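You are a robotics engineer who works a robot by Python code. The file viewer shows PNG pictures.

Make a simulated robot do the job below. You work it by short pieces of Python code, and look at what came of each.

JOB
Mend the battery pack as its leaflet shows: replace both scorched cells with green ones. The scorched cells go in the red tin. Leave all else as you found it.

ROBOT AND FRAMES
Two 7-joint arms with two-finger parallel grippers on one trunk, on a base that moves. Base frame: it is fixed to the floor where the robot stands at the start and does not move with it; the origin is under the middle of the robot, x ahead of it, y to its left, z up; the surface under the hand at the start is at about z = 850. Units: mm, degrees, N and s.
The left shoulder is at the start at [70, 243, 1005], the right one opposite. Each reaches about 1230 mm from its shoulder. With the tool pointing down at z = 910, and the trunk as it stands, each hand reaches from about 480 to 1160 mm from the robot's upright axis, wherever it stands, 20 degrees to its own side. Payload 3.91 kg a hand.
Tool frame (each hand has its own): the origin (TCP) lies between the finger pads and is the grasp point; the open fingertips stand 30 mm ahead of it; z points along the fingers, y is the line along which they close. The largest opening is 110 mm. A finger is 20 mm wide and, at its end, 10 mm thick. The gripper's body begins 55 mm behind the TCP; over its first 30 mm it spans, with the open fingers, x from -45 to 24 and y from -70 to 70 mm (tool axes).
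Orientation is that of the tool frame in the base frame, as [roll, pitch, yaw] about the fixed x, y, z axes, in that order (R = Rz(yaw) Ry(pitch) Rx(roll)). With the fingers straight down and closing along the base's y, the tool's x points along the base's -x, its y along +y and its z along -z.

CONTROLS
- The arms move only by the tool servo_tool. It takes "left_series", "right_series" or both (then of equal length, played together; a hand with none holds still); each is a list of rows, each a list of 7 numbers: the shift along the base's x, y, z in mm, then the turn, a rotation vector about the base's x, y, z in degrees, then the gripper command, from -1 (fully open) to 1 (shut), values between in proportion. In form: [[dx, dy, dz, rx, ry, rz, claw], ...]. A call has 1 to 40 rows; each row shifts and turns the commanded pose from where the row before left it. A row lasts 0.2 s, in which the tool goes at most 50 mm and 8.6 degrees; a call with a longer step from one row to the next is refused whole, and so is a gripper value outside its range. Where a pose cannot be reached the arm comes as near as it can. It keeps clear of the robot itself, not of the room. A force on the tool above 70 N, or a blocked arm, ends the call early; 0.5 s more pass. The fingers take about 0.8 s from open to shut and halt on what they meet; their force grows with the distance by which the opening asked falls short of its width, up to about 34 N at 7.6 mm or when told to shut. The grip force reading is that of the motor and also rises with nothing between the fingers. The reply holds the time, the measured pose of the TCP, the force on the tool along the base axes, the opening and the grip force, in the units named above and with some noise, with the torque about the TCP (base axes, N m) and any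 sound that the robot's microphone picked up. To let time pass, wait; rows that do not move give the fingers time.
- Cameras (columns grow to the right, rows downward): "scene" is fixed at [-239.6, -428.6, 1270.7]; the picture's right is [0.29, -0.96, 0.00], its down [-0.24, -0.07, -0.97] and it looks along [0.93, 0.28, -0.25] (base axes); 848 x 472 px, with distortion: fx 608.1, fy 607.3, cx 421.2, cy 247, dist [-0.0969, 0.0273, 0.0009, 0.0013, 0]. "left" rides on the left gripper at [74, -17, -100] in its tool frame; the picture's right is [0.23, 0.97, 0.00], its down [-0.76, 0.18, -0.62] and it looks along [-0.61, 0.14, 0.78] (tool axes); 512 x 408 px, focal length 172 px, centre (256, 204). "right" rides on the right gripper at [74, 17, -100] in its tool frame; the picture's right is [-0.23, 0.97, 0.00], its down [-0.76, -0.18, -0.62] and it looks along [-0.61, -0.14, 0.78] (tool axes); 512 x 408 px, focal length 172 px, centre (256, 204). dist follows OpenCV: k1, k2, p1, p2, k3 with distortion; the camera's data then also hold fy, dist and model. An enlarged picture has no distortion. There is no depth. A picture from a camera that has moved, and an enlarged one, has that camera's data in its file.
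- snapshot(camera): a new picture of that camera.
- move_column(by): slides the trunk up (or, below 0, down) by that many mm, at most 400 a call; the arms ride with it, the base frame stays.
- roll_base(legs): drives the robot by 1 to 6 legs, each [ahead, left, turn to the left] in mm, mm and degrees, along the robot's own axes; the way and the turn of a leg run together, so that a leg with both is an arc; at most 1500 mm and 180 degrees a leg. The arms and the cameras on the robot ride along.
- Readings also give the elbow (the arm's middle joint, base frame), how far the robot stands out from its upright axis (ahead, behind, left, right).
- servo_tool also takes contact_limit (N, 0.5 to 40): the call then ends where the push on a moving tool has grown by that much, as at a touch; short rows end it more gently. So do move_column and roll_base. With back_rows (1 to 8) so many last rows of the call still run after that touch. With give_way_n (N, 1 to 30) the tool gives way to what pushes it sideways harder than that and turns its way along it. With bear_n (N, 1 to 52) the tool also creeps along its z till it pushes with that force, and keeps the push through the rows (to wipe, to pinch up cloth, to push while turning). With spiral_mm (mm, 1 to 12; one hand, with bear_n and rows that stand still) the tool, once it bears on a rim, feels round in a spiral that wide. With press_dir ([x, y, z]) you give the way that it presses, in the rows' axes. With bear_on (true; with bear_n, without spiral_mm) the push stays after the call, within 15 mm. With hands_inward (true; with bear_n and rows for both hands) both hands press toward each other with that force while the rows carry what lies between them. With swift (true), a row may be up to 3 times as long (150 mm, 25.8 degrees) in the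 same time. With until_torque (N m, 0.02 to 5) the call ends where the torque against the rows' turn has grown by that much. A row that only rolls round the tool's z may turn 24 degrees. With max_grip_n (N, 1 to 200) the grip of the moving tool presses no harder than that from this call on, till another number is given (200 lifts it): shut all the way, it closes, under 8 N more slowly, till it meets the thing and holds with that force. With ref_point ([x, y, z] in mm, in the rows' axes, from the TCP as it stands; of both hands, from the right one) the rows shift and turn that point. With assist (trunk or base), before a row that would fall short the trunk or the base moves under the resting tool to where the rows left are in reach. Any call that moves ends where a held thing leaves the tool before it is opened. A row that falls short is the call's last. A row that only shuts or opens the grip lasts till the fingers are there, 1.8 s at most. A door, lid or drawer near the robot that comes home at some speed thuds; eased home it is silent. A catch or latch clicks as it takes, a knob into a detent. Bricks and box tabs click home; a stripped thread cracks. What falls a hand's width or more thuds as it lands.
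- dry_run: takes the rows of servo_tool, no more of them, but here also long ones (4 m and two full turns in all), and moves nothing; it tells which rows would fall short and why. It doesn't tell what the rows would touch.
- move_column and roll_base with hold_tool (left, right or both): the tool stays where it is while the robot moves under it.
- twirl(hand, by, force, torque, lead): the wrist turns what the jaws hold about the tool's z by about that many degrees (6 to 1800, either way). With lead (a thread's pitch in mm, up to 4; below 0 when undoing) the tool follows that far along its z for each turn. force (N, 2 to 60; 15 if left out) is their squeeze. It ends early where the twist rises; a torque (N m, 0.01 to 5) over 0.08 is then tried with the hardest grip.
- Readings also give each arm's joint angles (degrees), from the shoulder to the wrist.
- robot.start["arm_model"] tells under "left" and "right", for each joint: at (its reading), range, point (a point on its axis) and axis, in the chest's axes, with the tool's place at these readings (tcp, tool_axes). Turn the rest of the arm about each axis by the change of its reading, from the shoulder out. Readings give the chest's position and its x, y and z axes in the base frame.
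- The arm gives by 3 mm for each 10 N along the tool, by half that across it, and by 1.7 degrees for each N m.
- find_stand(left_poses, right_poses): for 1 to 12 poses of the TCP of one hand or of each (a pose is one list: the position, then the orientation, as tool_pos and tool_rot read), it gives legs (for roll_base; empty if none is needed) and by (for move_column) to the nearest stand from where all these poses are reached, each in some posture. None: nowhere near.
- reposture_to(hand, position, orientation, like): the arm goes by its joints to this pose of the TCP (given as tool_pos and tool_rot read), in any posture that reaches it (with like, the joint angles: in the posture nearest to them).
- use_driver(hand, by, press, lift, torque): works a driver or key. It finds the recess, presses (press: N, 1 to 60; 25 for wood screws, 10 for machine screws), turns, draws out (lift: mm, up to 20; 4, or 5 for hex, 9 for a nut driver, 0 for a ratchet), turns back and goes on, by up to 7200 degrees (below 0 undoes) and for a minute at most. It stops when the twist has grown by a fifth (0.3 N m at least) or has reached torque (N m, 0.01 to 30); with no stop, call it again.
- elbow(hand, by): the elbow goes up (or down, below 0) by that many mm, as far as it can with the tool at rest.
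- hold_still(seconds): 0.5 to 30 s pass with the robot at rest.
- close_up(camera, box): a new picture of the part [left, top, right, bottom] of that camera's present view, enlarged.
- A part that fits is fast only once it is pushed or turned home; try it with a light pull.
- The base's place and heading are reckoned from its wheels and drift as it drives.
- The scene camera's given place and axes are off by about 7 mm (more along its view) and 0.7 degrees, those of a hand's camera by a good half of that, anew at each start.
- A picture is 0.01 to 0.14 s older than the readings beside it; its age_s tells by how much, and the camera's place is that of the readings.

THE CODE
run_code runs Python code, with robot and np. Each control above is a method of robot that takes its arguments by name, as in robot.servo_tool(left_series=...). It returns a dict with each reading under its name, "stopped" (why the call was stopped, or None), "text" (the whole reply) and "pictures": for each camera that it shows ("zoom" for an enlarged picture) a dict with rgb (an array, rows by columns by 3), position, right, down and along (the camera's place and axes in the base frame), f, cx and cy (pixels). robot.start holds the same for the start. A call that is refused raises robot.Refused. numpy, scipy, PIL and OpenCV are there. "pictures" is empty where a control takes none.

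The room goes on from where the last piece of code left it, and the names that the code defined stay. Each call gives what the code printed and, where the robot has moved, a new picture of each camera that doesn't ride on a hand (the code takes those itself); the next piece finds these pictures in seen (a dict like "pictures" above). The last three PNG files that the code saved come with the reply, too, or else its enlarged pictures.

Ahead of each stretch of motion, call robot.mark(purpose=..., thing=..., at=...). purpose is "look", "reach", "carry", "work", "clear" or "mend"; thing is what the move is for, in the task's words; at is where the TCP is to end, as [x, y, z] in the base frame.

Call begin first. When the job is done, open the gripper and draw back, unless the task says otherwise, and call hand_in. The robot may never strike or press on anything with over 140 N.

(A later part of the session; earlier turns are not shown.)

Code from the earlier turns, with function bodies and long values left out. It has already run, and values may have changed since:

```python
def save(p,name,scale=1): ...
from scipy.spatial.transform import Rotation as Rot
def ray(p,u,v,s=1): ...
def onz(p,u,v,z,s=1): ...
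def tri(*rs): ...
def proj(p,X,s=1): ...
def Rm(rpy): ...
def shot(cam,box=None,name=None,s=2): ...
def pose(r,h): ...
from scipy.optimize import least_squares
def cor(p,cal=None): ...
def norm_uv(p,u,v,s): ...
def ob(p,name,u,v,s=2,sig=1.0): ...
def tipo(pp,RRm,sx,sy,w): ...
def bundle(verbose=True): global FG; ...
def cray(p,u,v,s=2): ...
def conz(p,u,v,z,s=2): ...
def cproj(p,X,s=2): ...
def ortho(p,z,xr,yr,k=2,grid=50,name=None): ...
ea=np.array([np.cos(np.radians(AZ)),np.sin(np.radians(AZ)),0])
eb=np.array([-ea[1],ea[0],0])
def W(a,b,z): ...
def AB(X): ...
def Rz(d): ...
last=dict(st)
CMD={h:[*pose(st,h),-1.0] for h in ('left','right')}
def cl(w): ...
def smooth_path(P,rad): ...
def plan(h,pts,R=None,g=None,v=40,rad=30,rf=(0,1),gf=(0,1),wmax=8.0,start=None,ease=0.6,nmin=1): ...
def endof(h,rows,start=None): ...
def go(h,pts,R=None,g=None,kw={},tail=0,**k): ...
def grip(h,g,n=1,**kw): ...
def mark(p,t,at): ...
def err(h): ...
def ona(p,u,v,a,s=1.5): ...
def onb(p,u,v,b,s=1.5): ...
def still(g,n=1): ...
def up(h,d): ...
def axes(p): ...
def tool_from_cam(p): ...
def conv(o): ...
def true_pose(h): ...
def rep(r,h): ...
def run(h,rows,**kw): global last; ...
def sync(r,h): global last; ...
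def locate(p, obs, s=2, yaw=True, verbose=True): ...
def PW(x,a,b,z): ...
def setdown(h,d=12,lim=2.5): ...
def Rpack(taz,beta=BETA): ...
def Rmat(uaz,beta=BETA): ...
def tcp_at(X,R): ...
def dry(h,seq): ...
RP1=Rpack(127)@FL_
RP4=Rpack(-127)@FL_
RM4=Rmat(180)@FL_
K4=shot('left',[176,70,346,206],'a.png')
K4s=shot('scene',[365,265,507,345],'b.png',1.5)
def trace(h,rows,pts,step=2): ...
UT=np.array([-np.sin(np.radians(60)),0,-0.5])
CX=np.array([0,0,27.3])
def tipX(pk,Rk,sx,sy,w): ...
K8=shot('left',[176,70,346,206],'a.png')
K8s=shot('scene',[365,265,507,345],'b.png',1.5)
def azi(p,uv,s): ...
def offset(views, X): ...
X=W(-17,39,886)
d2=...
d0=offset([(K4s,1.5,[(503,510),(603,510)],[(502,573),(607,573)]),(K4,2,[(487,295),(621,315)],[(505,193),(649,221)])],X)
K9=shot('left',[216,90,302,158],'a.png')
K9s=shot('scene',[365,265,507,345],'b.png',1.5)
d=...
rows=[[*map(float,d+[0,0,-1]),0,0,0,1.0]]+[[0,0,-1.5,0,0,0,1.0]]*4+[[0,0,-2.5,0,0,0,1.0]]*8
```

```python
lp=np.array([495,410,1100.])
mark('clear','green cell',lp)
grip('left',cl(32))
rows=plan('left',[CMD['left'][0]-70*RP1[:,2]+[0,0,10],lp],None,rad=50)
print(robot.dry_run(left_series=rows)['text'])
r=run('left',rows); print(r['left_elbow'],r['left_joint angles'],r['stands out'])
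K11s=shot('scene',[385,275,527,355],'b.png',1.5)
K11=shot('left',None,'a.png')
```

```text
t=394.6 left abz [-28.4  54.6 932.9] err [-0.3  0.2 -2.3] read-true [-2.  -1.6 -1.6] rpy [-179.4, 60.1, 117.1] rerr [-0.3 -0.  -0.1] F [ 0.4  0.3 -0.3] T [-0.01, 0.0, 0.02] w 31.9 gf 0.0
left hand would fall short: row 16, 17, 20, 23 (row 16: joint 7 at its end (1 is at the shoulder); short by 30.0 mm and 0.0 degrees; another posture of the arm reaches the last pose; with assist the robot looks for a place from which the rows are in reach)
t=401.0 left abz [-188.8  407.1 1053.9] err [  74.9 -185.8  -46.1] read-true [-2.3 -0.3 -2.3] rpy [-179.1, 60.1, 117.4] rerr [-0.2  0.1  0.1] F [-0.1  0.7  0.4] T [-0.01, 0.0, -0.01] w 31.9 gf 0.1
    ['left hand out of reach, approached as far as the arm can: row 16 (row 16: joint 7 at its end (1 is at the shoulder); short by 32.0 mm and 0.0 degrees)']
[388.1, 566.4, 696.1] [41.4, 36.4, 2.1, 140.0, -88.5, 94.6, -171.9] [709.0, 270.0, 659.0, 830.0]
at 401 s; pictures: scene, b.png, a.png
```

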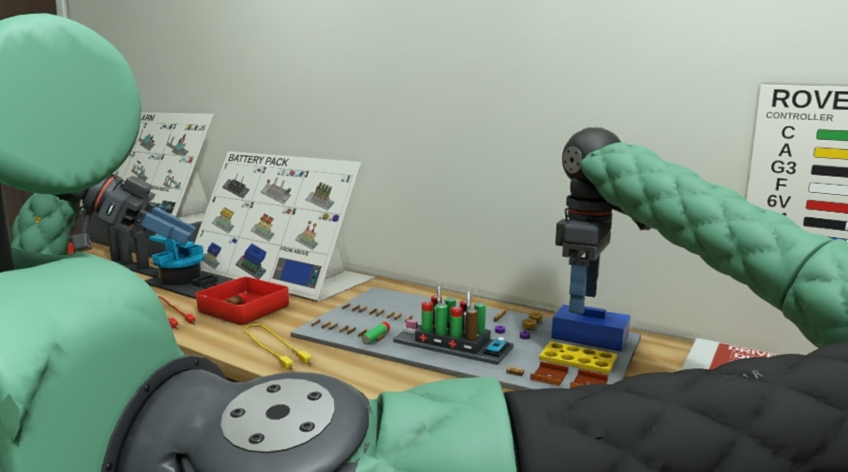

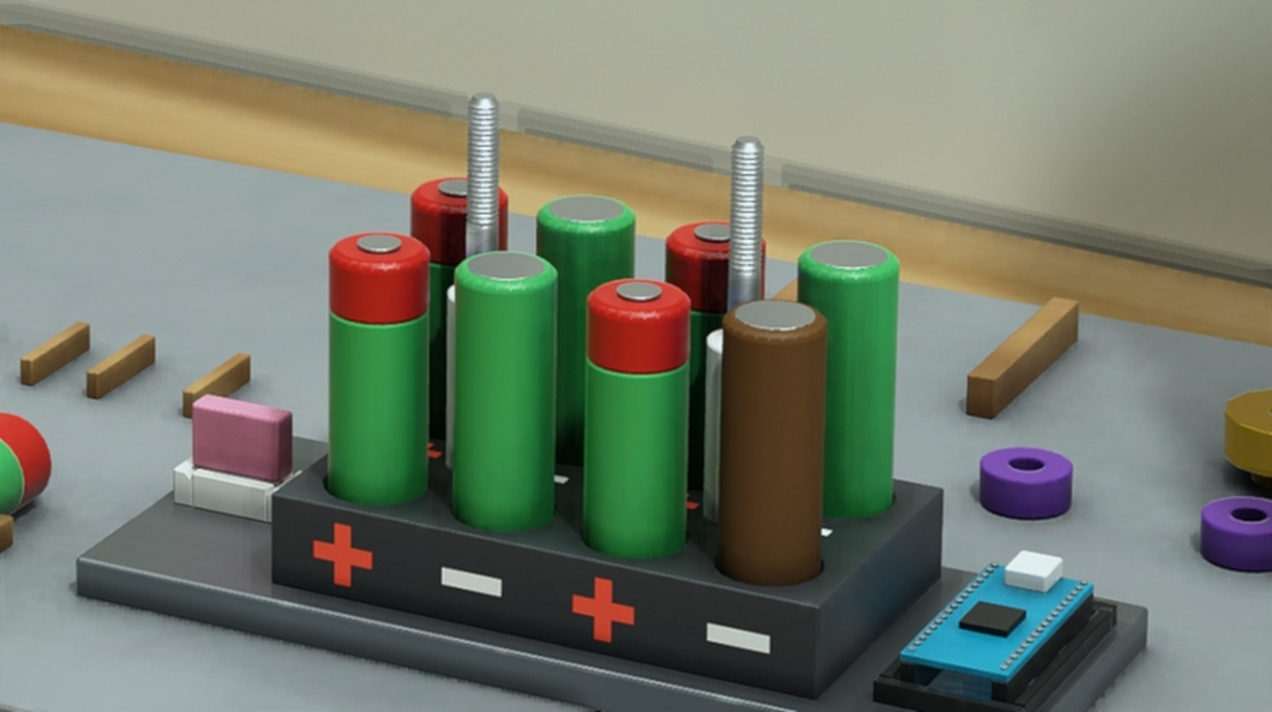

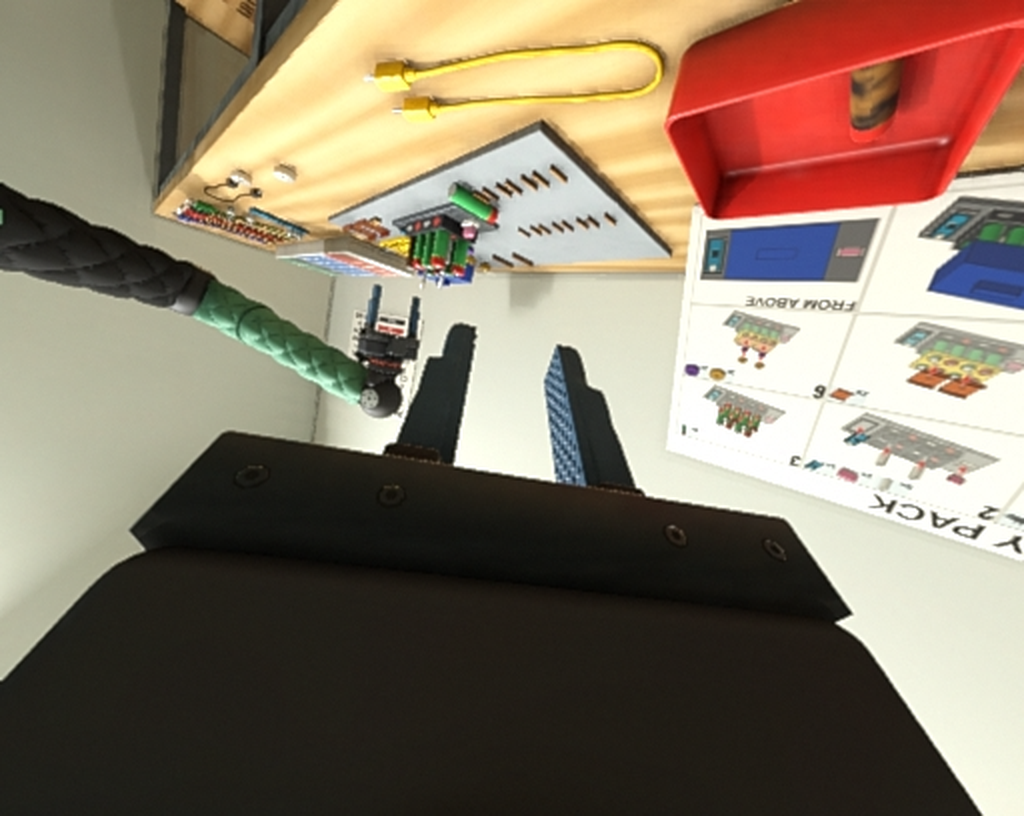

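```python
def ok(h,rows):
    t=robot.dry_run(**{h+'_series':rows})['text']; print(len(rows),t); return t.startswith('every')
print(CMD['left'][0])
for yaw in (30,55,80):
    for lp in ([500,420,1100],[520,440,1130]):
        print(yaw,lp,end=' '); ok('left',plan('left',[np.array(lp,float)],Rz(yaw)@RP1))
```

```text
[ 533.8  213.5 1053.9]
30 [500, 420, 1100] 9 every row is in reach
30 [520, 440, 1130] 10 every row is in reach
55 [500, 420, 1100] 9 left hand would fall short: row 6, 8, 9 (row 6: joint 4 at its end (1 is at the shoulder); short by 33.0 mm and 8.0 degrees; the last pose is in reach with the trunk moved by -50.0 mm; with assist the robot looks for a place from which the rows are in reach)
55 [520, 440, 1130] 10 every row is in reach
80 [500, 420, 1100] 13 left hand would fall short: row 4, 5, 6, 7, 8, 9, 10, 11, 12, 13 (row 4: joint 4 at its end (1 is at the shoulder); short by 5.0 mm and 2.0 degrees; the last pose is in reach with the trunk moved by -100.0 mm; with assist the robot looks for a place from which the rows are in reach)
80 [520, 440, 1130] 13 left hand would fall short: row 5, 6 (row 5: joint 4 at its end (1 is at the shoulder); short by 7.0 mm and 2.0 degrees; another posture of the arm reaches the last pose; with assist the robot looks for a place from which the rows are in reach)
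at 401 s; pictures: scene
```

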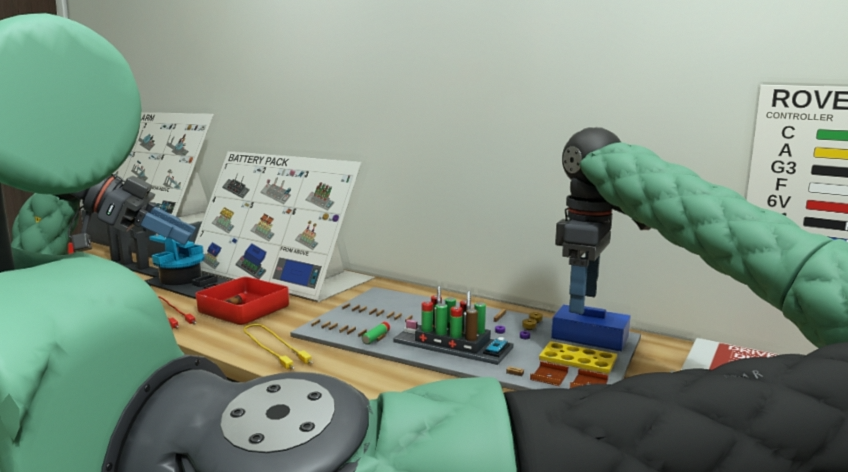

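```python
lp=np.array([520,440,1130.])
mark('clear','green cell',lp)
rows=plan('left',[lp],Rz(30)@RP1)
if ok('left',rows): r=run('left',rows); print(r['left_elbow'],r['left_joint angles'])
CMD['right'][0],CMD['right'][1]=true_pose('right'); print(AB(CMD['right'][0]))
t4=-RP4[:,2].copy(); t4[2]=0; t4/=np.linalg.norm(t4)
pre=tcp_at(W(-17,-39.8,918.6),RP4)-30*RP4[:,2]
rows=plan('right',[pre-45*RP4[:,2]+[0,0,15],pre],RP4,cl(34),rad=40,rf=(0,0.9),gf=(0.1,0.8))
ok('right',rows)
tpr=dict(tip=[0,0,30],cam=[110,17,-119],cam2=[74,17,-100],wrist=[0,0,-190]); trace('right',rows,tpr)
```

```text
10 every row is in reach
t=404.1 left abz [-244.2  623.7 1130.1] err [ 0.6 -3.4  0.1] read-true [-1.5  0.8 -2.6] rpy [-179.4, 59.7, 146.5] rerr [-0.   0.5 -0.3] F [ 0.1 -0.1  0.3] T [0.01, 0.01, 0.01] w 31.9 gf 0.1
[249.2, 703.3, 773.3] [32.1, 56.5, 25.9, 133.9, -87.4, 95.9, -167.1]
[  40.4 -196.3  982. ]
13 every row is in reach
0 tip [  40.3 -196.3  952. ] cam [  23.6 -306.3 1101.1] cam2 [  23.5 -270.3 1082.1] wrist [  40.6 -196.2 1172. ]
2 tip [  31.1 -184.3  952.6] cam [  -0.7 -310.7 1085.2] cam2 [   2.8 -272.7 1071.1] wrist [  20.8 -212.3 1170.5]
4 tip [  13.2 -163.7  954.3] cam [ -39.3 -306.9 1060.8] cam2 [ -31.3 -267.6 1053.8] wrist [ -14.3 -227.3 1163.1]
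6 tip [ -14.5 -134.4  957.9] cam [ -92.3 -288.4 1027.3] cam2 [ -79.2 -250.  1029.5] wrist [ -67.  -236.1 1145.8]
8 tip [ -42.7 -102.2  960.1] cam [-143.2 -255.8  990.1] cam2 [-126.  -220.7 1001.3] wrist [-122.  -232.8 1118.4]
10 tip [-43.  -74.  946.3] cam [-158.8 -219.5  945.3] cam2 [-139.2 -188.6  963. ] wrist [-143.8 -219.9 1076.5]
12 tip [-33.8 -62.  936.3] cam [-158.1 -198.8  915.5] cam2 [-137.4 -171.3  937.2] wrist [-148.4 -214.2 1046.3]
13 tip [-31.2 -58.7 932.2] cam [-155.6 -195.4  911.5] cam2 [-134.8 -167.9  933.2] wrist [-145.9 -210.8 1042.2]
at 404 s; pictures: scene
```

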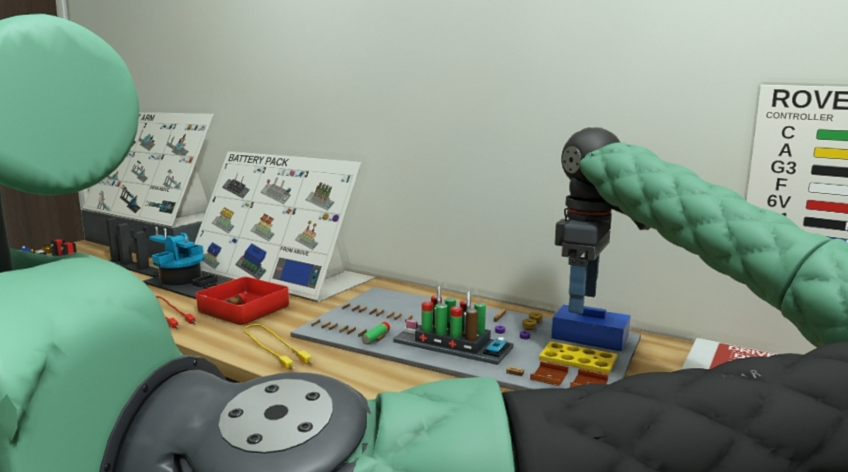

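```python
print(last['right_elbow'],last['right_joint angles'])
mark('reach','right scorched cell',tcp_at(W(-17,-39.8,918.6),RP4))
if last['right_elbow'][2]>1060:
    r=run('right',rows,max_grip_n=25); print(r['right_elbow'],r['right_joint angles'])
else:
    r=run('right',rows[:8],max_grip_n=25); print(r['right_elbow'],r['right_joint angles'])
    if r['right_elbow'][2]>985:
        r=run('right',rows[8:]); print(r['right_elbow'],r['right_joint angles'])
J1=shot('right',[166,70,336,206],'a.png')
J1s=shot('scene',[405,275,547,355],'b.png',1.5)
```

```text
[280.1, -740.5, 1036.4] [99.2, 70.8, -80.2, 114.9, 100.6, -105.2, -33.5]
t=406.7 right abz [ -52.7 -119.   980.7] err [ 0.8  1.  -1. ] read-true [ 0.1 -1.5  0.2] rpy [-174.2, 43.7, -124.1] rerr [-0.2 -0.1  0.1] F [ 0.1 -0.3 -0.7] T [-0.02, -0.01, -0.01] w 43.9 gf 0.1
[136.9, -780.7, 1017.1] [90.0, 86.9, -74.0, 136.2, 99.3, -56.9, -2.9]
t=408.2 right abz [-45.1 -80.4 945.1] err [ 1.  -2.  -1.2] read-true [-0.  -1.5  1.3] rpy [-179.8, 59.8, -137.8] rerr [-0.   0.3 -0.2] F [ 0.  -0.6  0.3] T [0.02, 0.0, -0.03] w 34.2 gf 0.1
[131.2, -776.8, 1013.1] [83.6, 87.6, -77.8, 141.0, 76.9, -35.7, 19.9]
at 408 s; pictures: scene, a.png, b.png
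```

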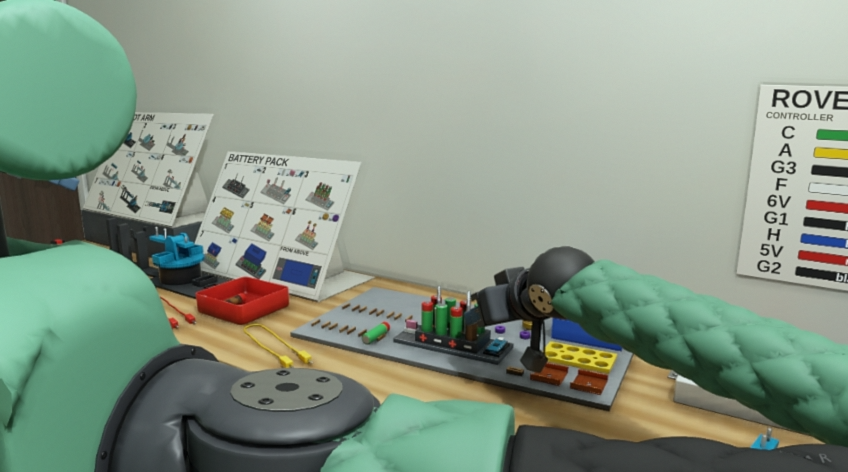

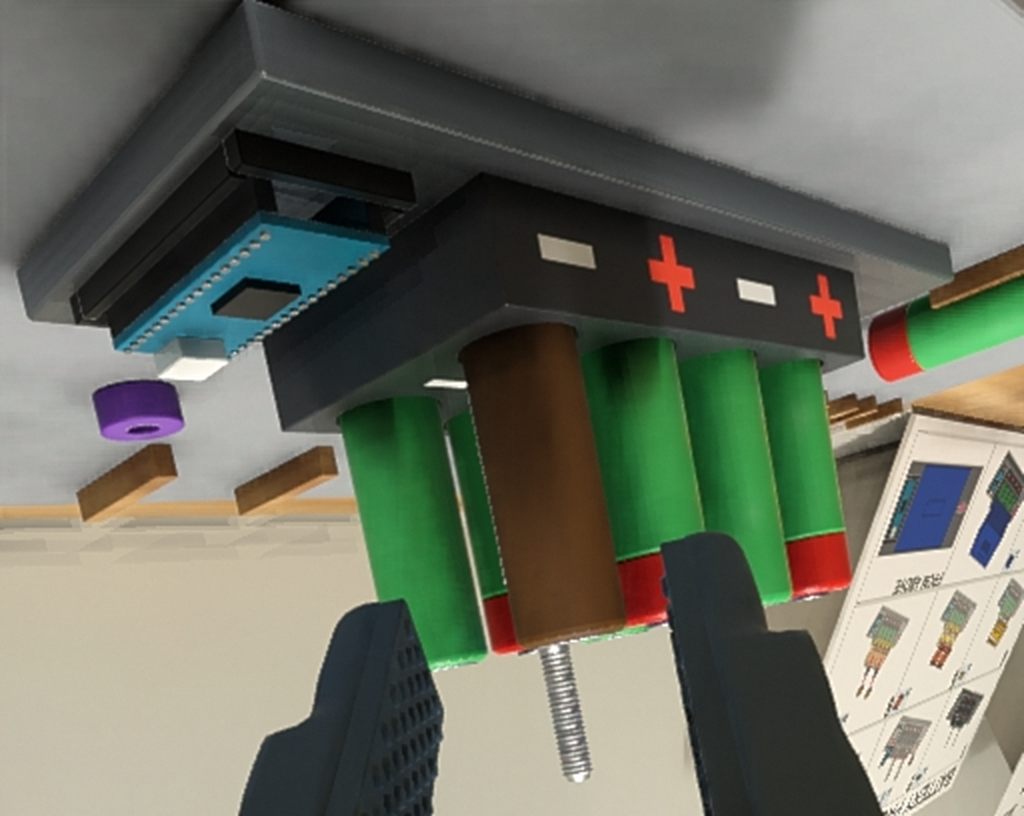

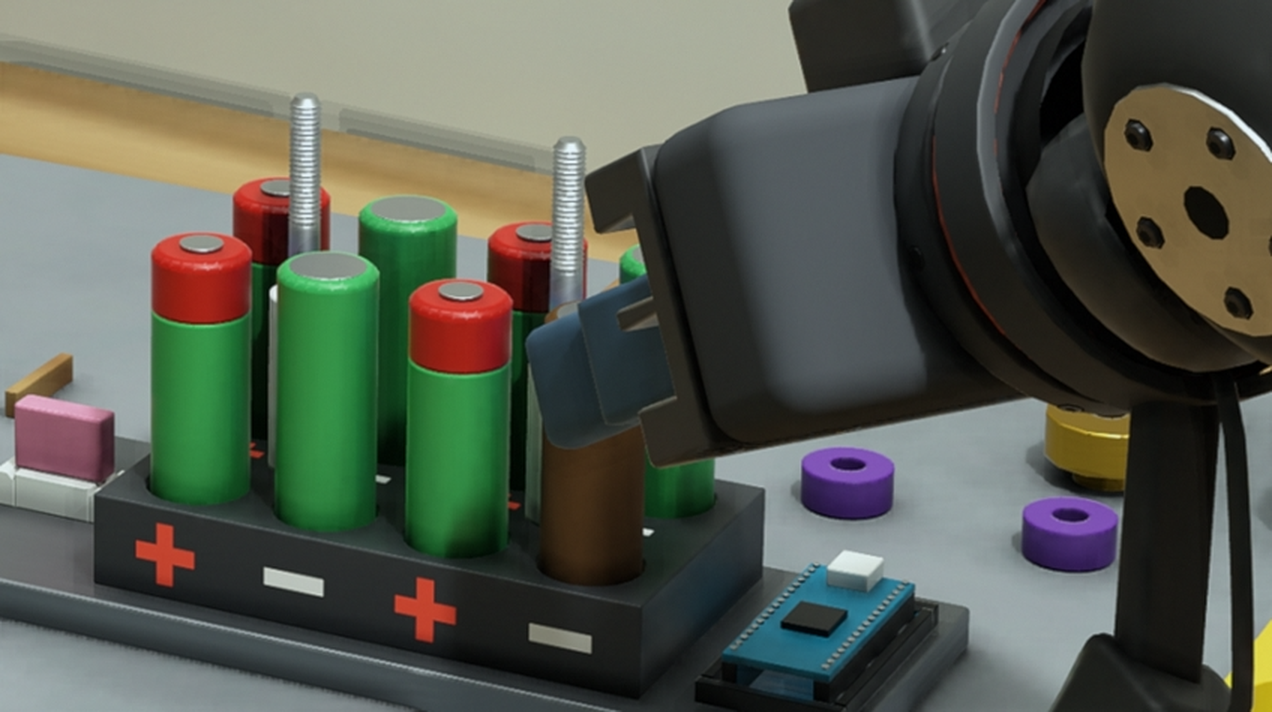

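```python
x=locate(J1,dict(studR=(577,777),bFR=(262,76),bBR=(28,319),bFL=(953,277),kFR=(506,305),kFRb=(481,172),kBR=(281,431),kFL=(864,357),p1=(825,306),m1=(756,292),p2=(671,274),m2=(566,252)))
t=tcp_at(PW(x,-17,-39,918.6),RP4)
r=go('right',[t],RP4,v=9,tail=1)
J2=shot('right',[166,70,336,206],'a.png')
J2s=shot('scene',[405,275,547,355],'b.png',1.5)
```

```text
pack shift [-0.99, -2.02, -1.37, 0.11] res px {'studR': [5.0, 5.0], 'bFR': [2.0, -5.0], 'bBR': [1.0, 3.0], 'bFL': [1.0, 1.0], 'kFR': [-2.0, -2.0], 'kFRb': [-3.0, -1.0], 'kBR': [2.0, -1.0], 'kFL': [0.0, -1.0], 'p1': [-0.0, 1.0], 'm1': [-1.0, 1.0], 'p2': [-1.0, 1.0], 'm2': [-0.0, 2.0]}
tool in pack frame [-44.3 -78.3 946.5]
t=409.4 right abz [-34.3 -59.5 932. ] err [-2.1  0.5  1.1] read-true [ 1.4 -1.9 -0.4] rpy [179.8, 60.2, -138.2] rerr [ 0.4 -0.1 -0.2] F [ 0.4 -0.6  0.6] T [0.02, 0.02, 0.01] w 34.2 gf 0.0
at 409 s; pictures: scene, a.png, b.png
```

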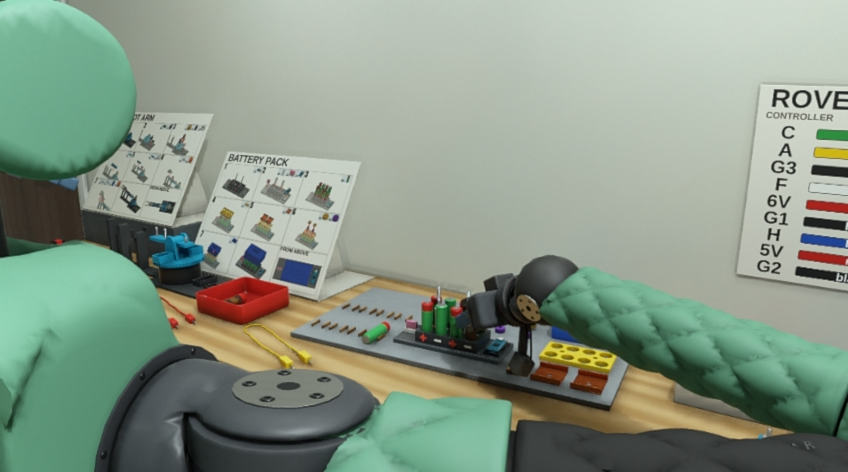

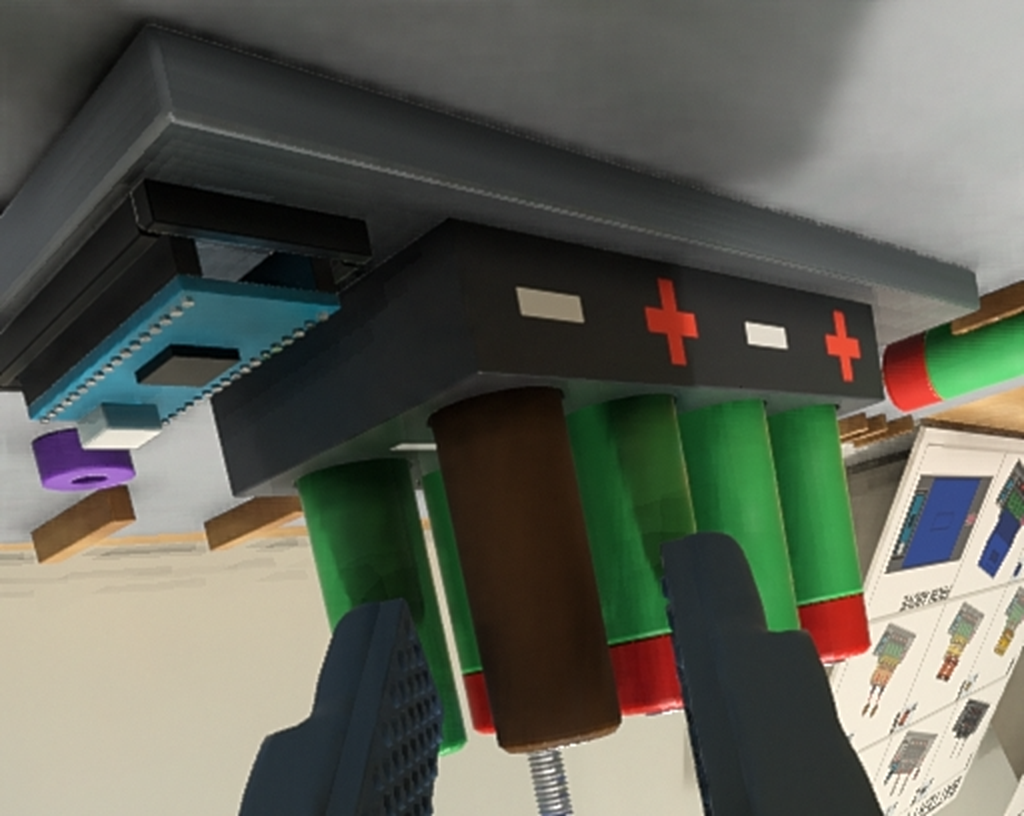

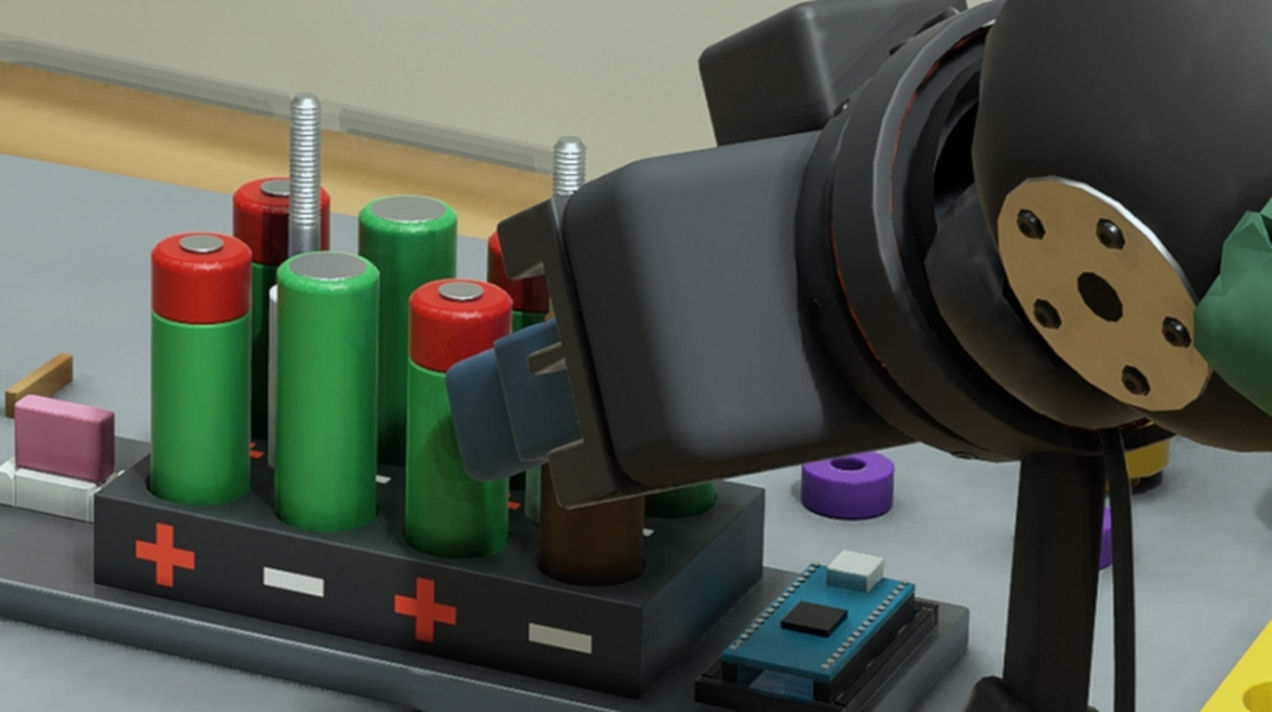

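```python
x=locate(J2,dict(bFR=(170,119),bFL=(977,307),kFR=(479,372),kFRb=(446,218),kBR=(235,497),kFL=(883,399),p1=(843,346),m1=(766,335),p2=(672,322),m2=(549,305)))
pk,Rk=tool_from_cam(J2); cin=Rk.T@(PW(x,-17,-39,918.6)-pk); print('cell crossing in tool',cin)
if abs(cin[1])<1.3 and cin[2]+0.577*abs(cin[0])<30:
    r=grip('right',1,max_grip_n=25)
    J3=shot('right',[166,70,336,206])
    mark('carry','right scorched cell',tcp_at(W(-42,412,866),RM4))
    r=go('right',[up('right',28)],v=5,ease=0,kw=dict(contact_limit=8))
    J4=shot('right',[166,70,336,206],'a.png')
    J4s=shot('scene',[405,275,547,355],'b.png',1.5)
```

```text
pack shift [-2.08, -0.85, 0.06, 0.12] res px {'bFR': [2.0, -3.0], 'bFL': [4.0, -1.0], 'kFR': [-2.0, -1.0], 'kFRb': [-0.0, 0.0], 'kBR': [-0.0, -1.0], 'kFL': [1.0, -1.0], 'p1': [-1.0, 1.0], 'm1': [-1.0, 2.0], 'p2': [-2.0, 2.0], 'm2': [1.0, 3.0]}
tool in pack frame [-32.3 -58.6 932. ]
cell crossing in tool [-0.7 -0.4 28.2]
t=410.9 right abz [-33.7 -58.5 932.8] err [0.6 1.  0.8] read-true [ 0.5 -2.4 -0.8] rpy [179.5, 60.2, -138.4] rerr [0.  0.1 0.1] F [ 0.3 -0.   0. ] T [-0.06, -0.03, -0.08] w 17.2 gf 20.0
t=412.6 right abz [-34.2 -59.5 961.4] err [-0.5 -1.   0.5] read-true [ 0.1 -1.1  0.3] rpy [179.4, 60.1, -138.4] rerr [-0.1  0.  -0.1] F [ 0.4  0.4 -0.7] T [-0.01, 0.02, -0.02] w 17.2 gf 20.2
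at 413 s; pictures: scene, a.png, b.png
```

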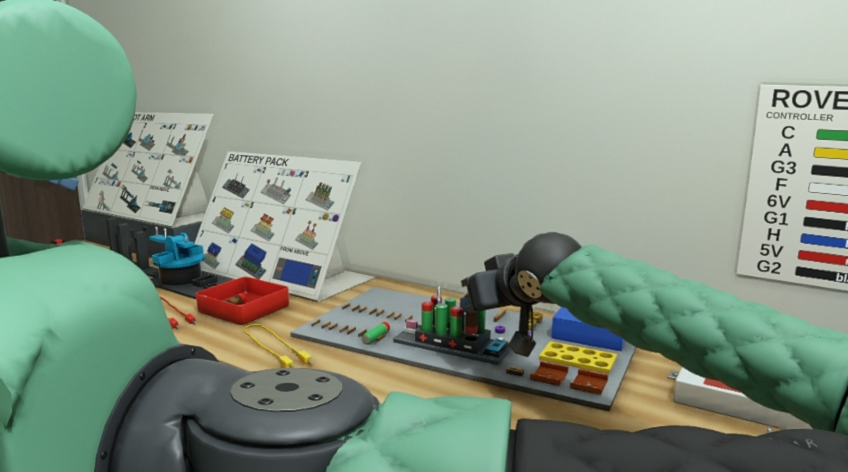

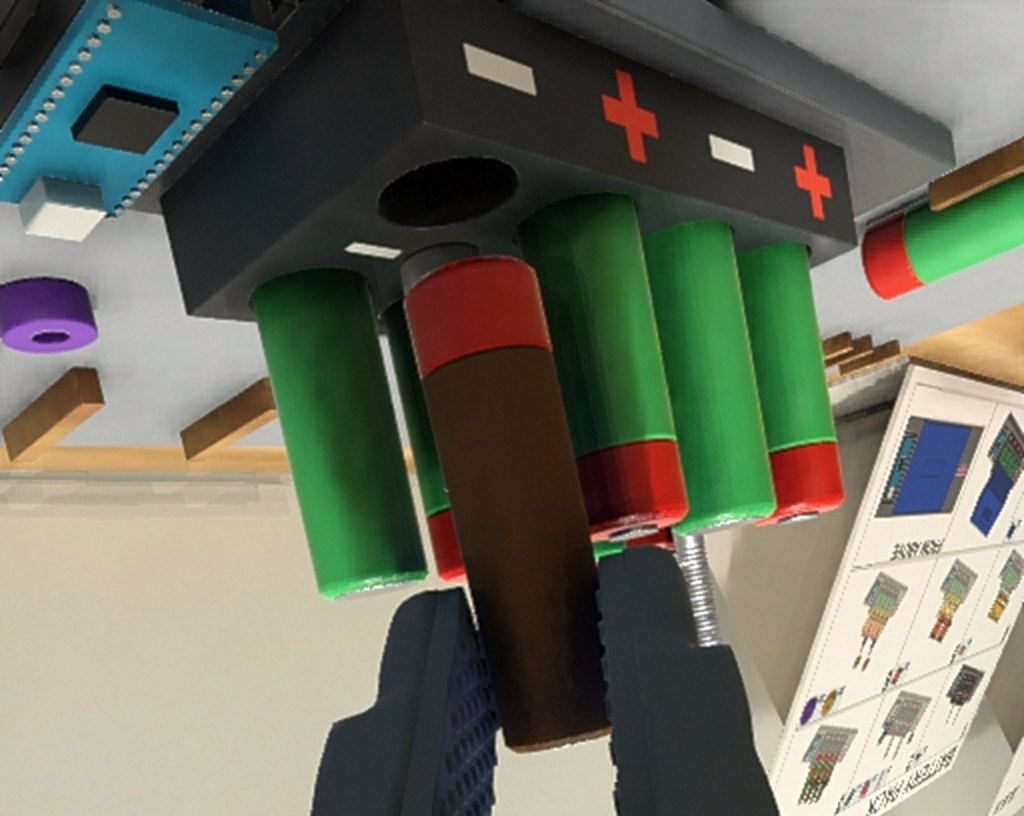

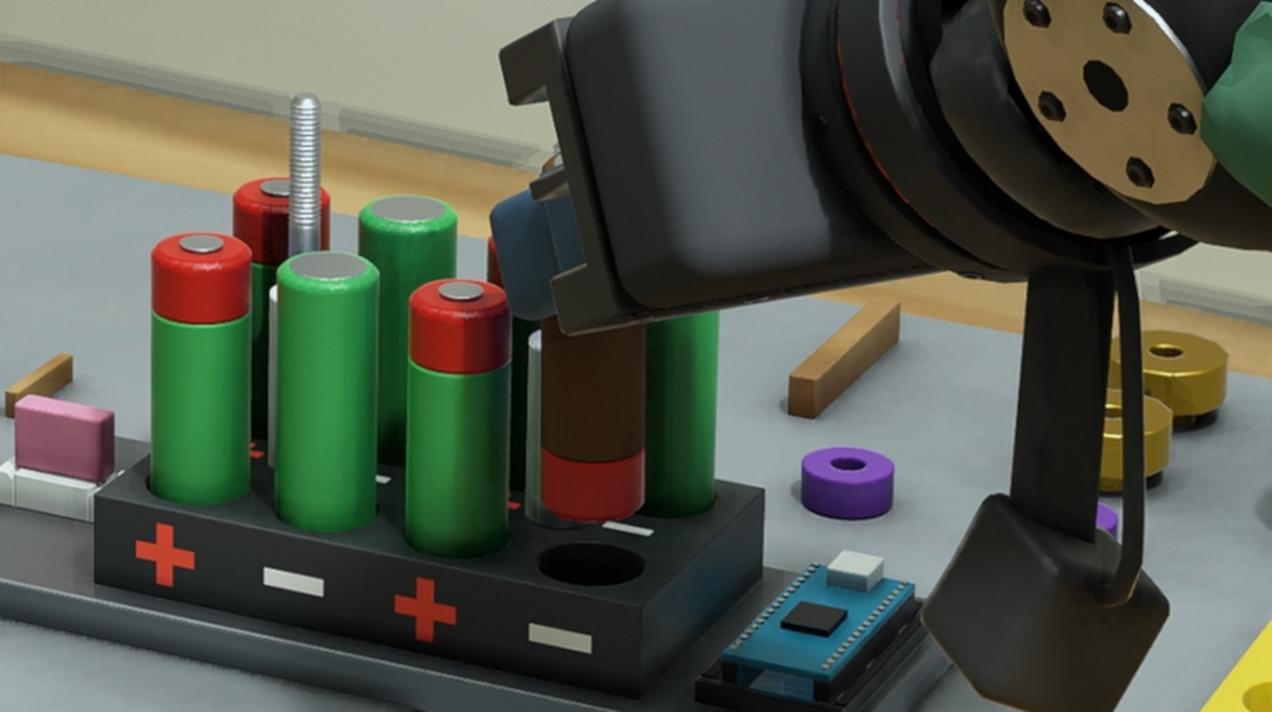

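```python
print(AB(conz(K11,871,128,865)),AB(conz(K11,876,70,865)))
tpr=dict(cross=CX,bottom=CX-50*UT,cam=[110,17,-119],wrist=[0,0,-190])
p0=CMD['right'][0]; tin2=tcp_at(W(-30,411,872),RM4)
rows=plan('right',[p0+8*t4+[0,0,100],tin2+[0,0,125],tin2],RM4,rad=[35,70],rf=(0.12,0.8))
print(ok('right',rows)); trace('right',rows,tpr)
```

```text
[  8.8 459.  865. ] [-37.  459.4 865. ]
35 every row is in reach
True
0 cross [-19.9 -40.6 947.8] bottom [-20.  -40.4 897.8] cam [-143.3 -175.   925.3] wrist [-133.4 -191.  1056. ]
2 cross [-20.7 -41.6 963.4] bottom [-20.8 -41.4 913.4] cam [-144. -176.  941.] wrist [-134.2 -192.  1071.7]
4 cross [-21.6 -42.8 981.9] bottom [-21.6 -42.6 931.9] cam [-144.9 -177.2  959.4] wrist [-135.1 -193.2 1090.1]
6 cross [ -23.8  -44.3 1004.6] bottom [-21.4 -48.5 954.8] cam [-133.6 -191.   989.5] wrist [-128.8 -194.4 1121.4]
8 cross [ -26.5  -40.3 1033.1] bottom [-20.7 -49.4 984.3] cam [-119.1 -199.  1029.3] wrist [-121.9 -187.9 1160.9]
10 cross [ -28.7   -5.  1040.1] bottom [-18.3 -19.2 993.3] cam [-100.5 -173.8 1052. ] wrist [-114.1 -147.  1180.6]
12 cross [ -30.3   40.5 1034.2] bottom [-14.1  21.4 990.9] cam [ -78.1 -133.9 1067.5] wrist [-106.2  -91.5 1189.3]
14 cross [ -31.8   92.  1027.8] bottom [ -8.6  69.4 989.7] cam [ -54.   -80.5 1087.5] wrist [-100.4  -24.7 1197.8]
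16 cross [ -32.8  147.7 1021.2] bottom [ -2.2 123.6 989.7] cam [ -31.5  -13.2 1110.1] wrist [ -98.    50.9 1204.5]
18 cross [ -33.2  205.2 1014.8] bottom [  4.2 182.3 990.7] cam [ -13.9   64.9 1132.1] wrist [ -99.9  130.7 1207.7]
20 cross [ -33.   262.1 1009.1] bottom [  9.7 242.5 992.1] cam [  -3.1  148.2 1150.2] wrist [-105.6  209.1 1206.9]
22 cross [ -32.5  315.8 1004.2] bottom [ 13.9 300.9 993.2] cam [   1.3  229.7 1163. ] wrist [-113.5  281.4 1202.9]
24 cross [-31.8 364.  998.3] bottom [ 16.8 354.2 992. ] cam [   0.8  303.6 1168.8] wrist [-122.1  344.2 1195. ]
26 cross [-31.  398.2 976.1] bottom [ 18.7 393.3 973.3] cam [  -2.6  360.6 1153.8] wrist [-130.5  389.5 1169. ]
28 cross [-30.  409.6 944.5] bottom [ 20.  409.6 944.5] cam [  -7.9  392.6 1126.2] wrist [-138.6  409.6 1132.7]
30 cross [-30.  411.  917.3] bottom [ 20.  411.  917.3] cam [  -7.9  394.  1099. ] wrist [-138.6  411.  1105.5]
32 cross [-30.  411.  896.4] bottom [ 20.  411.  896.4] cam [  -7.9  394.  1078.1] wrist [-138.6  411.  1084.6]
34 cross [-30.  411.  879.7] bottom [ 20.  411.  879.7] cam [  -7.9  394.  1061.4] wrist [-138.6  411.  1067.8]
35 cross [-30. 411. 872.] bottom [ 20. 411. 872.] cam [  -7.9  394.  1053.7] wrist [-138.6  411.  1060.2]
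at 413 s; pictures: scene
```

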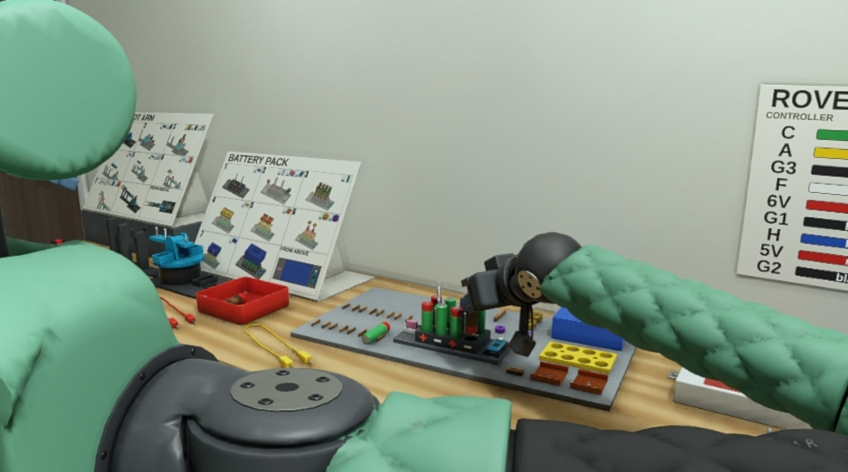

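```python
AM=robot.start['arm_model']
def fk(h,q):
    m=AM[h]; T=np.eye(4); pts=[]
    for i in range(7):
        ax=np.array(m['axis'][i],float); ax/=np.linalg.norm(ax); pt=np.array(m['point'][i],float)
        pts.append((T@np.append(pt,1))[:3])
        R=Rot.from_rotvec(np.radians(q[i]-m['at'][i])*ax).as_matrix(); E=np.eye(4); E[:3,:3]=R; E[:3,3]=pt-R@pt; T=T@E
    cp=np.array(last['chest position']); ca=np.array(last['chest axes']).T
    p=(T@np.append(m['tcp'],1))[:3]; R=T[:3,:3]@np.array(m['tool_axes']).T
    return cp+ca@p, ca@R, [cp+ca@x for x in pts]
def ik(h,p,R,q0,ez_=None):
    def res(q):
        pp,RR_,pts=fk(h,q); o=list(pp-p)+list(300*Rot.from_matrix(RR_@R.T).as_rotvec())
        o+=list(0.01*(q-q0)) if ez_ is None else [pts[3][2]-ez_]+list(0.001*(q-q0))
        return np.array(o)
    return least_squares(res,q0).x
q=np.array(last['right_joint angles']); pp,RR_,pts=fk('right',q); print(pp,CMD['right'][0],pts[3],last['right_elbow'])
def sim(h,rows,step=3):
    q=np.array(last[h+'_joint angles'],float)
    for i in range(1,len(rows)+1):
        p,R,g=endof(h,rows[:i]); q=ik(h,p,R,q)
        if i%step==0 or i==len(rows): print(i,q,fk(h,q)[2][3])
    return q
q=sim('right',rows)
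p,R,g=endof('right',rows)
for z in (1000,1060,1120,1180):
    qq=ik('right',p,R,q,z); print(z,qq,fk('right',qq)[2][3])
```

```text
[ 590.7 -272.3  965.9] [ 598.2 -273.8  961.4] [ 159.9 -774.  1008.5] [161.6, -776.7, 1005.5]
3 [ 85.4  83.5 -74.8 138.7  79.3 -39.4  21.6] [ 165.1 -773.1 1011.4]
6 [ 88.6  82.5 -72.4 136.9  88.4 -44.9  10.2] [ 174.2 -771.2 1018. ]
9 [ 92.9  77.3 -70.  134.1  95.4 -54.9  -3.2] [ 220.3 -759.5 1029.9]
12 [ 95.5  66.8 -71.6 132.2  93.2 -63.4 -12.5] [ 311.6 -722.6 1044.8]
15 [ 99.   53.9 -75.3 128.5  90.7 -72.7 -23.9] [ 410.1 -655.1 1073.8]
18 [102.9  40.2 -80.1 122.8  88.3 -80.9 -36.9] [ 492.4 -560.3 1113.3]
21 [106.2  27.4 -84.8 115.7  86.1 -86.9 -50.3] [ 544.2 -455.7 1151.3]
24 [108.6  16.9 -88.7 108.4  83.9 -90.6 -62.5] [ 568.2 -360.8 1178.4]
27 [108.8  10.5 -93.4 104.9  80.  -91.4 -71.7] [ 578.3 -301.1 1180.3]
30 [107.2   9.2 -96.5 105.4  76.8 -90.5 -73.1] [ 584.6 -289.1 1165. ]
33 [105.6   9.  -98.  106.   74.8 -89.4 -71.8] [ 589.1 -287.2 1149.8]
35 [104.8   8.8 -98.9 106.2  73.8 -88.8 -71.2] [ 591.4 -286.  1141.6]
1000 [  88.5    9.1  -82.9  106.2   61.1 -104.8  -77.8] [ 607.9 -288.5 1000. ]
1060 [ 95.4   9.5 -89.6 106.2  66.7 -98.3 -74.6] [ 605.1 -292.2 1060. ]
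1120 [102.3   9.1 -96.4 106.2  72.  -91.4 -72. ] [ 596.2 -288.9 1120. ]
1180 [ 109.3    7.9 -103.3  106.2   77.   -84.1  -69.9] [ 580.7 -278.1 1180. ]
at 413 s; pictures: none, as the robot has not moved
```

```python
r=run('right',rows[:25]); print(r['right_elbow'],r['right_joint angles'])
if not r['stopped'] and r['right_elbow'][2]>1125:
    r=go('right',[tin2+[0,0,75],tin2],RM4,rad=40); print(r['right_elbow'])
    T2=shot('right',[156,90,356,250],'a.png')
    if not r['stopped'] and r['right_width']>15 and r['right_elbow'][2]>1045:
        r=setdown('right',16)
```

```text
t=418.2 right abz [ -42.5  383.5 1011.9] err [ 0.9  1.4 -2.3] read-true [ 0.5 -2.2  1.3] rpy [-171.1, -24.4, -23.4] rerr [-0.2  0.4  0.2] F [-0.2  0.1 -0.2] T [0.01, -0.02, -0.01] w 17.3 gf 20.7
[566.1, -338.2, 1197.1] [111.3, 14.3, -91.4, 107.3, 84.6, -89.9, -65.5]
t=420.3 right abz [-42.5 410.2 897.5] err [ 1.2 -0.8  1.9] read-true [-1.2 -1.9  0.3] rpy [-179.9, -30.0, -11.0] rerr [ 0.1  0.  -0.2] F [-0.1 -0.2 -1.4] T [-0.02, -0.01, 0.02] w 17.3 gf 20.4
[582.7, -289.2, 1160.1]
t=422.0 right abz [-43.6 410.2 889.6] err [-1.1 -0.   8. ] read-true [-1.1 -0.3  0. ] rpy [-179.9, -30.0, -10.9] rerr [0.  0.1 0.1] F [ 0.1 -0.1 -0.1] T [0.01, 0.02, 0.02] w 17.3 gf 20.1
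    ["stopped in row 6 (right hand): the force on the tool changed by as much as was asked; the commanded pose now lies on the row's line, as far along as the tool got"]
at 422 s; pictures: scene, a.png
```

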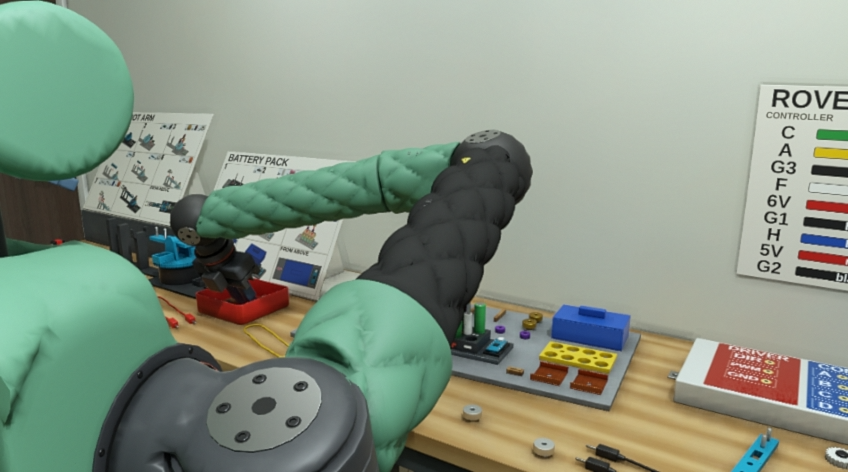

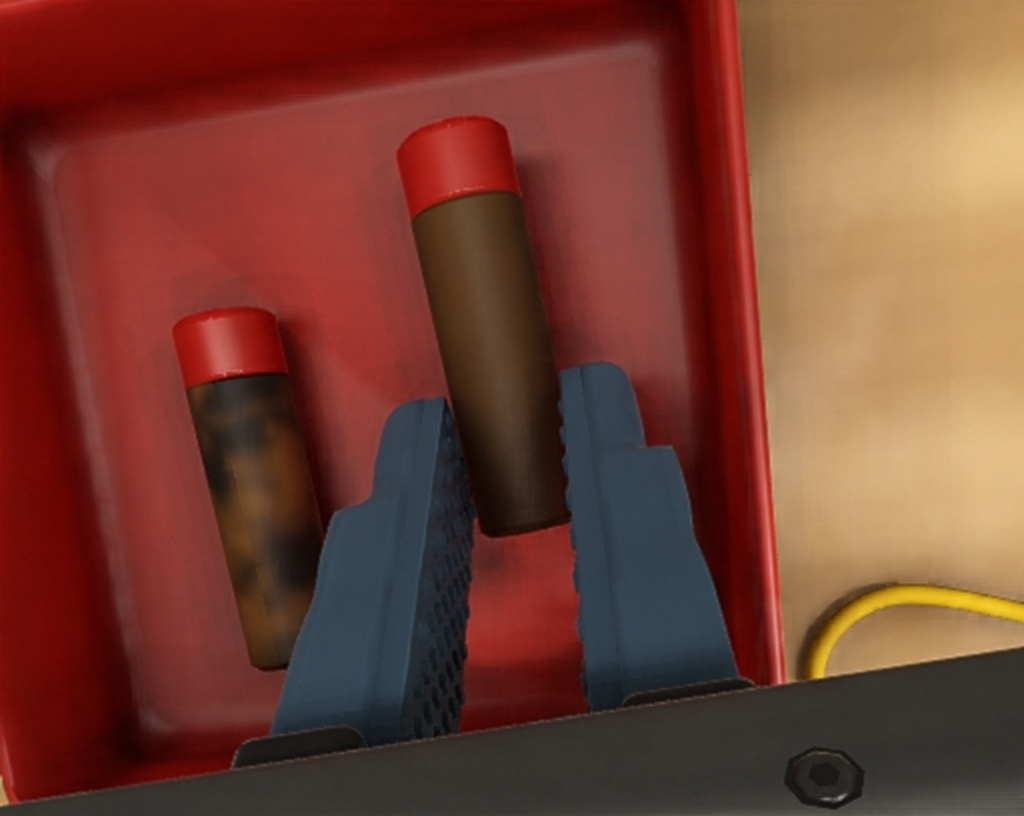

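```python
mark('clear','right scorched cell',up('right',60))
grip('right',cl(28))
g1t=tcp_at(W(-50.5,124,869.8),RM4)
mark('reach','second green cell',g1t)
rows=plan('right',[up('right',78),g1t+[0,0,72],g1t+[0,0,20]],RM4,cl(34),rad=[35,35],gf=(0.3,0.8))
sim('right',rows,6)
if ok('right',rows): r=run('right',rows); print(r['right_elbow'])
J5=shot('right',[166,80,336,216],'a.png')
J5s=shot('scene',[300,280,442,360],'b.png',1.5)
```

```text
t=422.6 right abz [-44.2 410.1 889.5] err [-0.6 -0.1 -0. ] read-true [-0.7 -1.  -0.3] rpy [180.0, -29.9, -10.9] rerr [-0.1  0.1  0. ] F [0.2 0.  0.3] T [0.0, -0.02, -0.02] w 28.2 gf 0.1
6 [111.   15.5 -96.7 112.   79.7 -89.8 -72.9] [ 568.7 -343.1 1195.1]
12 [113.   39.  -98.1 131.5  78.3 -89.3 -77. ] [ 481.4 -546.2 1178.9]
16 [ 109.9   41.4 -101.3  134.3   72.7  -87.7  -75.7] [ 478.1 -564.6 1149.8]
16 every row is in reach
t=426.4 right abz [-63.7 123.4 912.5] err [ 0.4 -0.6 -1. ] read-true [ 0.4 -2.1  2. ] rpy [179.7, -30.4, -10.6] rerr [-0.2 -0.3  0.1] F [-0.9 -0.2  0.5] T [0.0, 0.0, -0.03] w 33.7 gf 0.1
[476.3, -571.2, 1147.1]
at 426 s; pictures: scene, a.png, b.png
```

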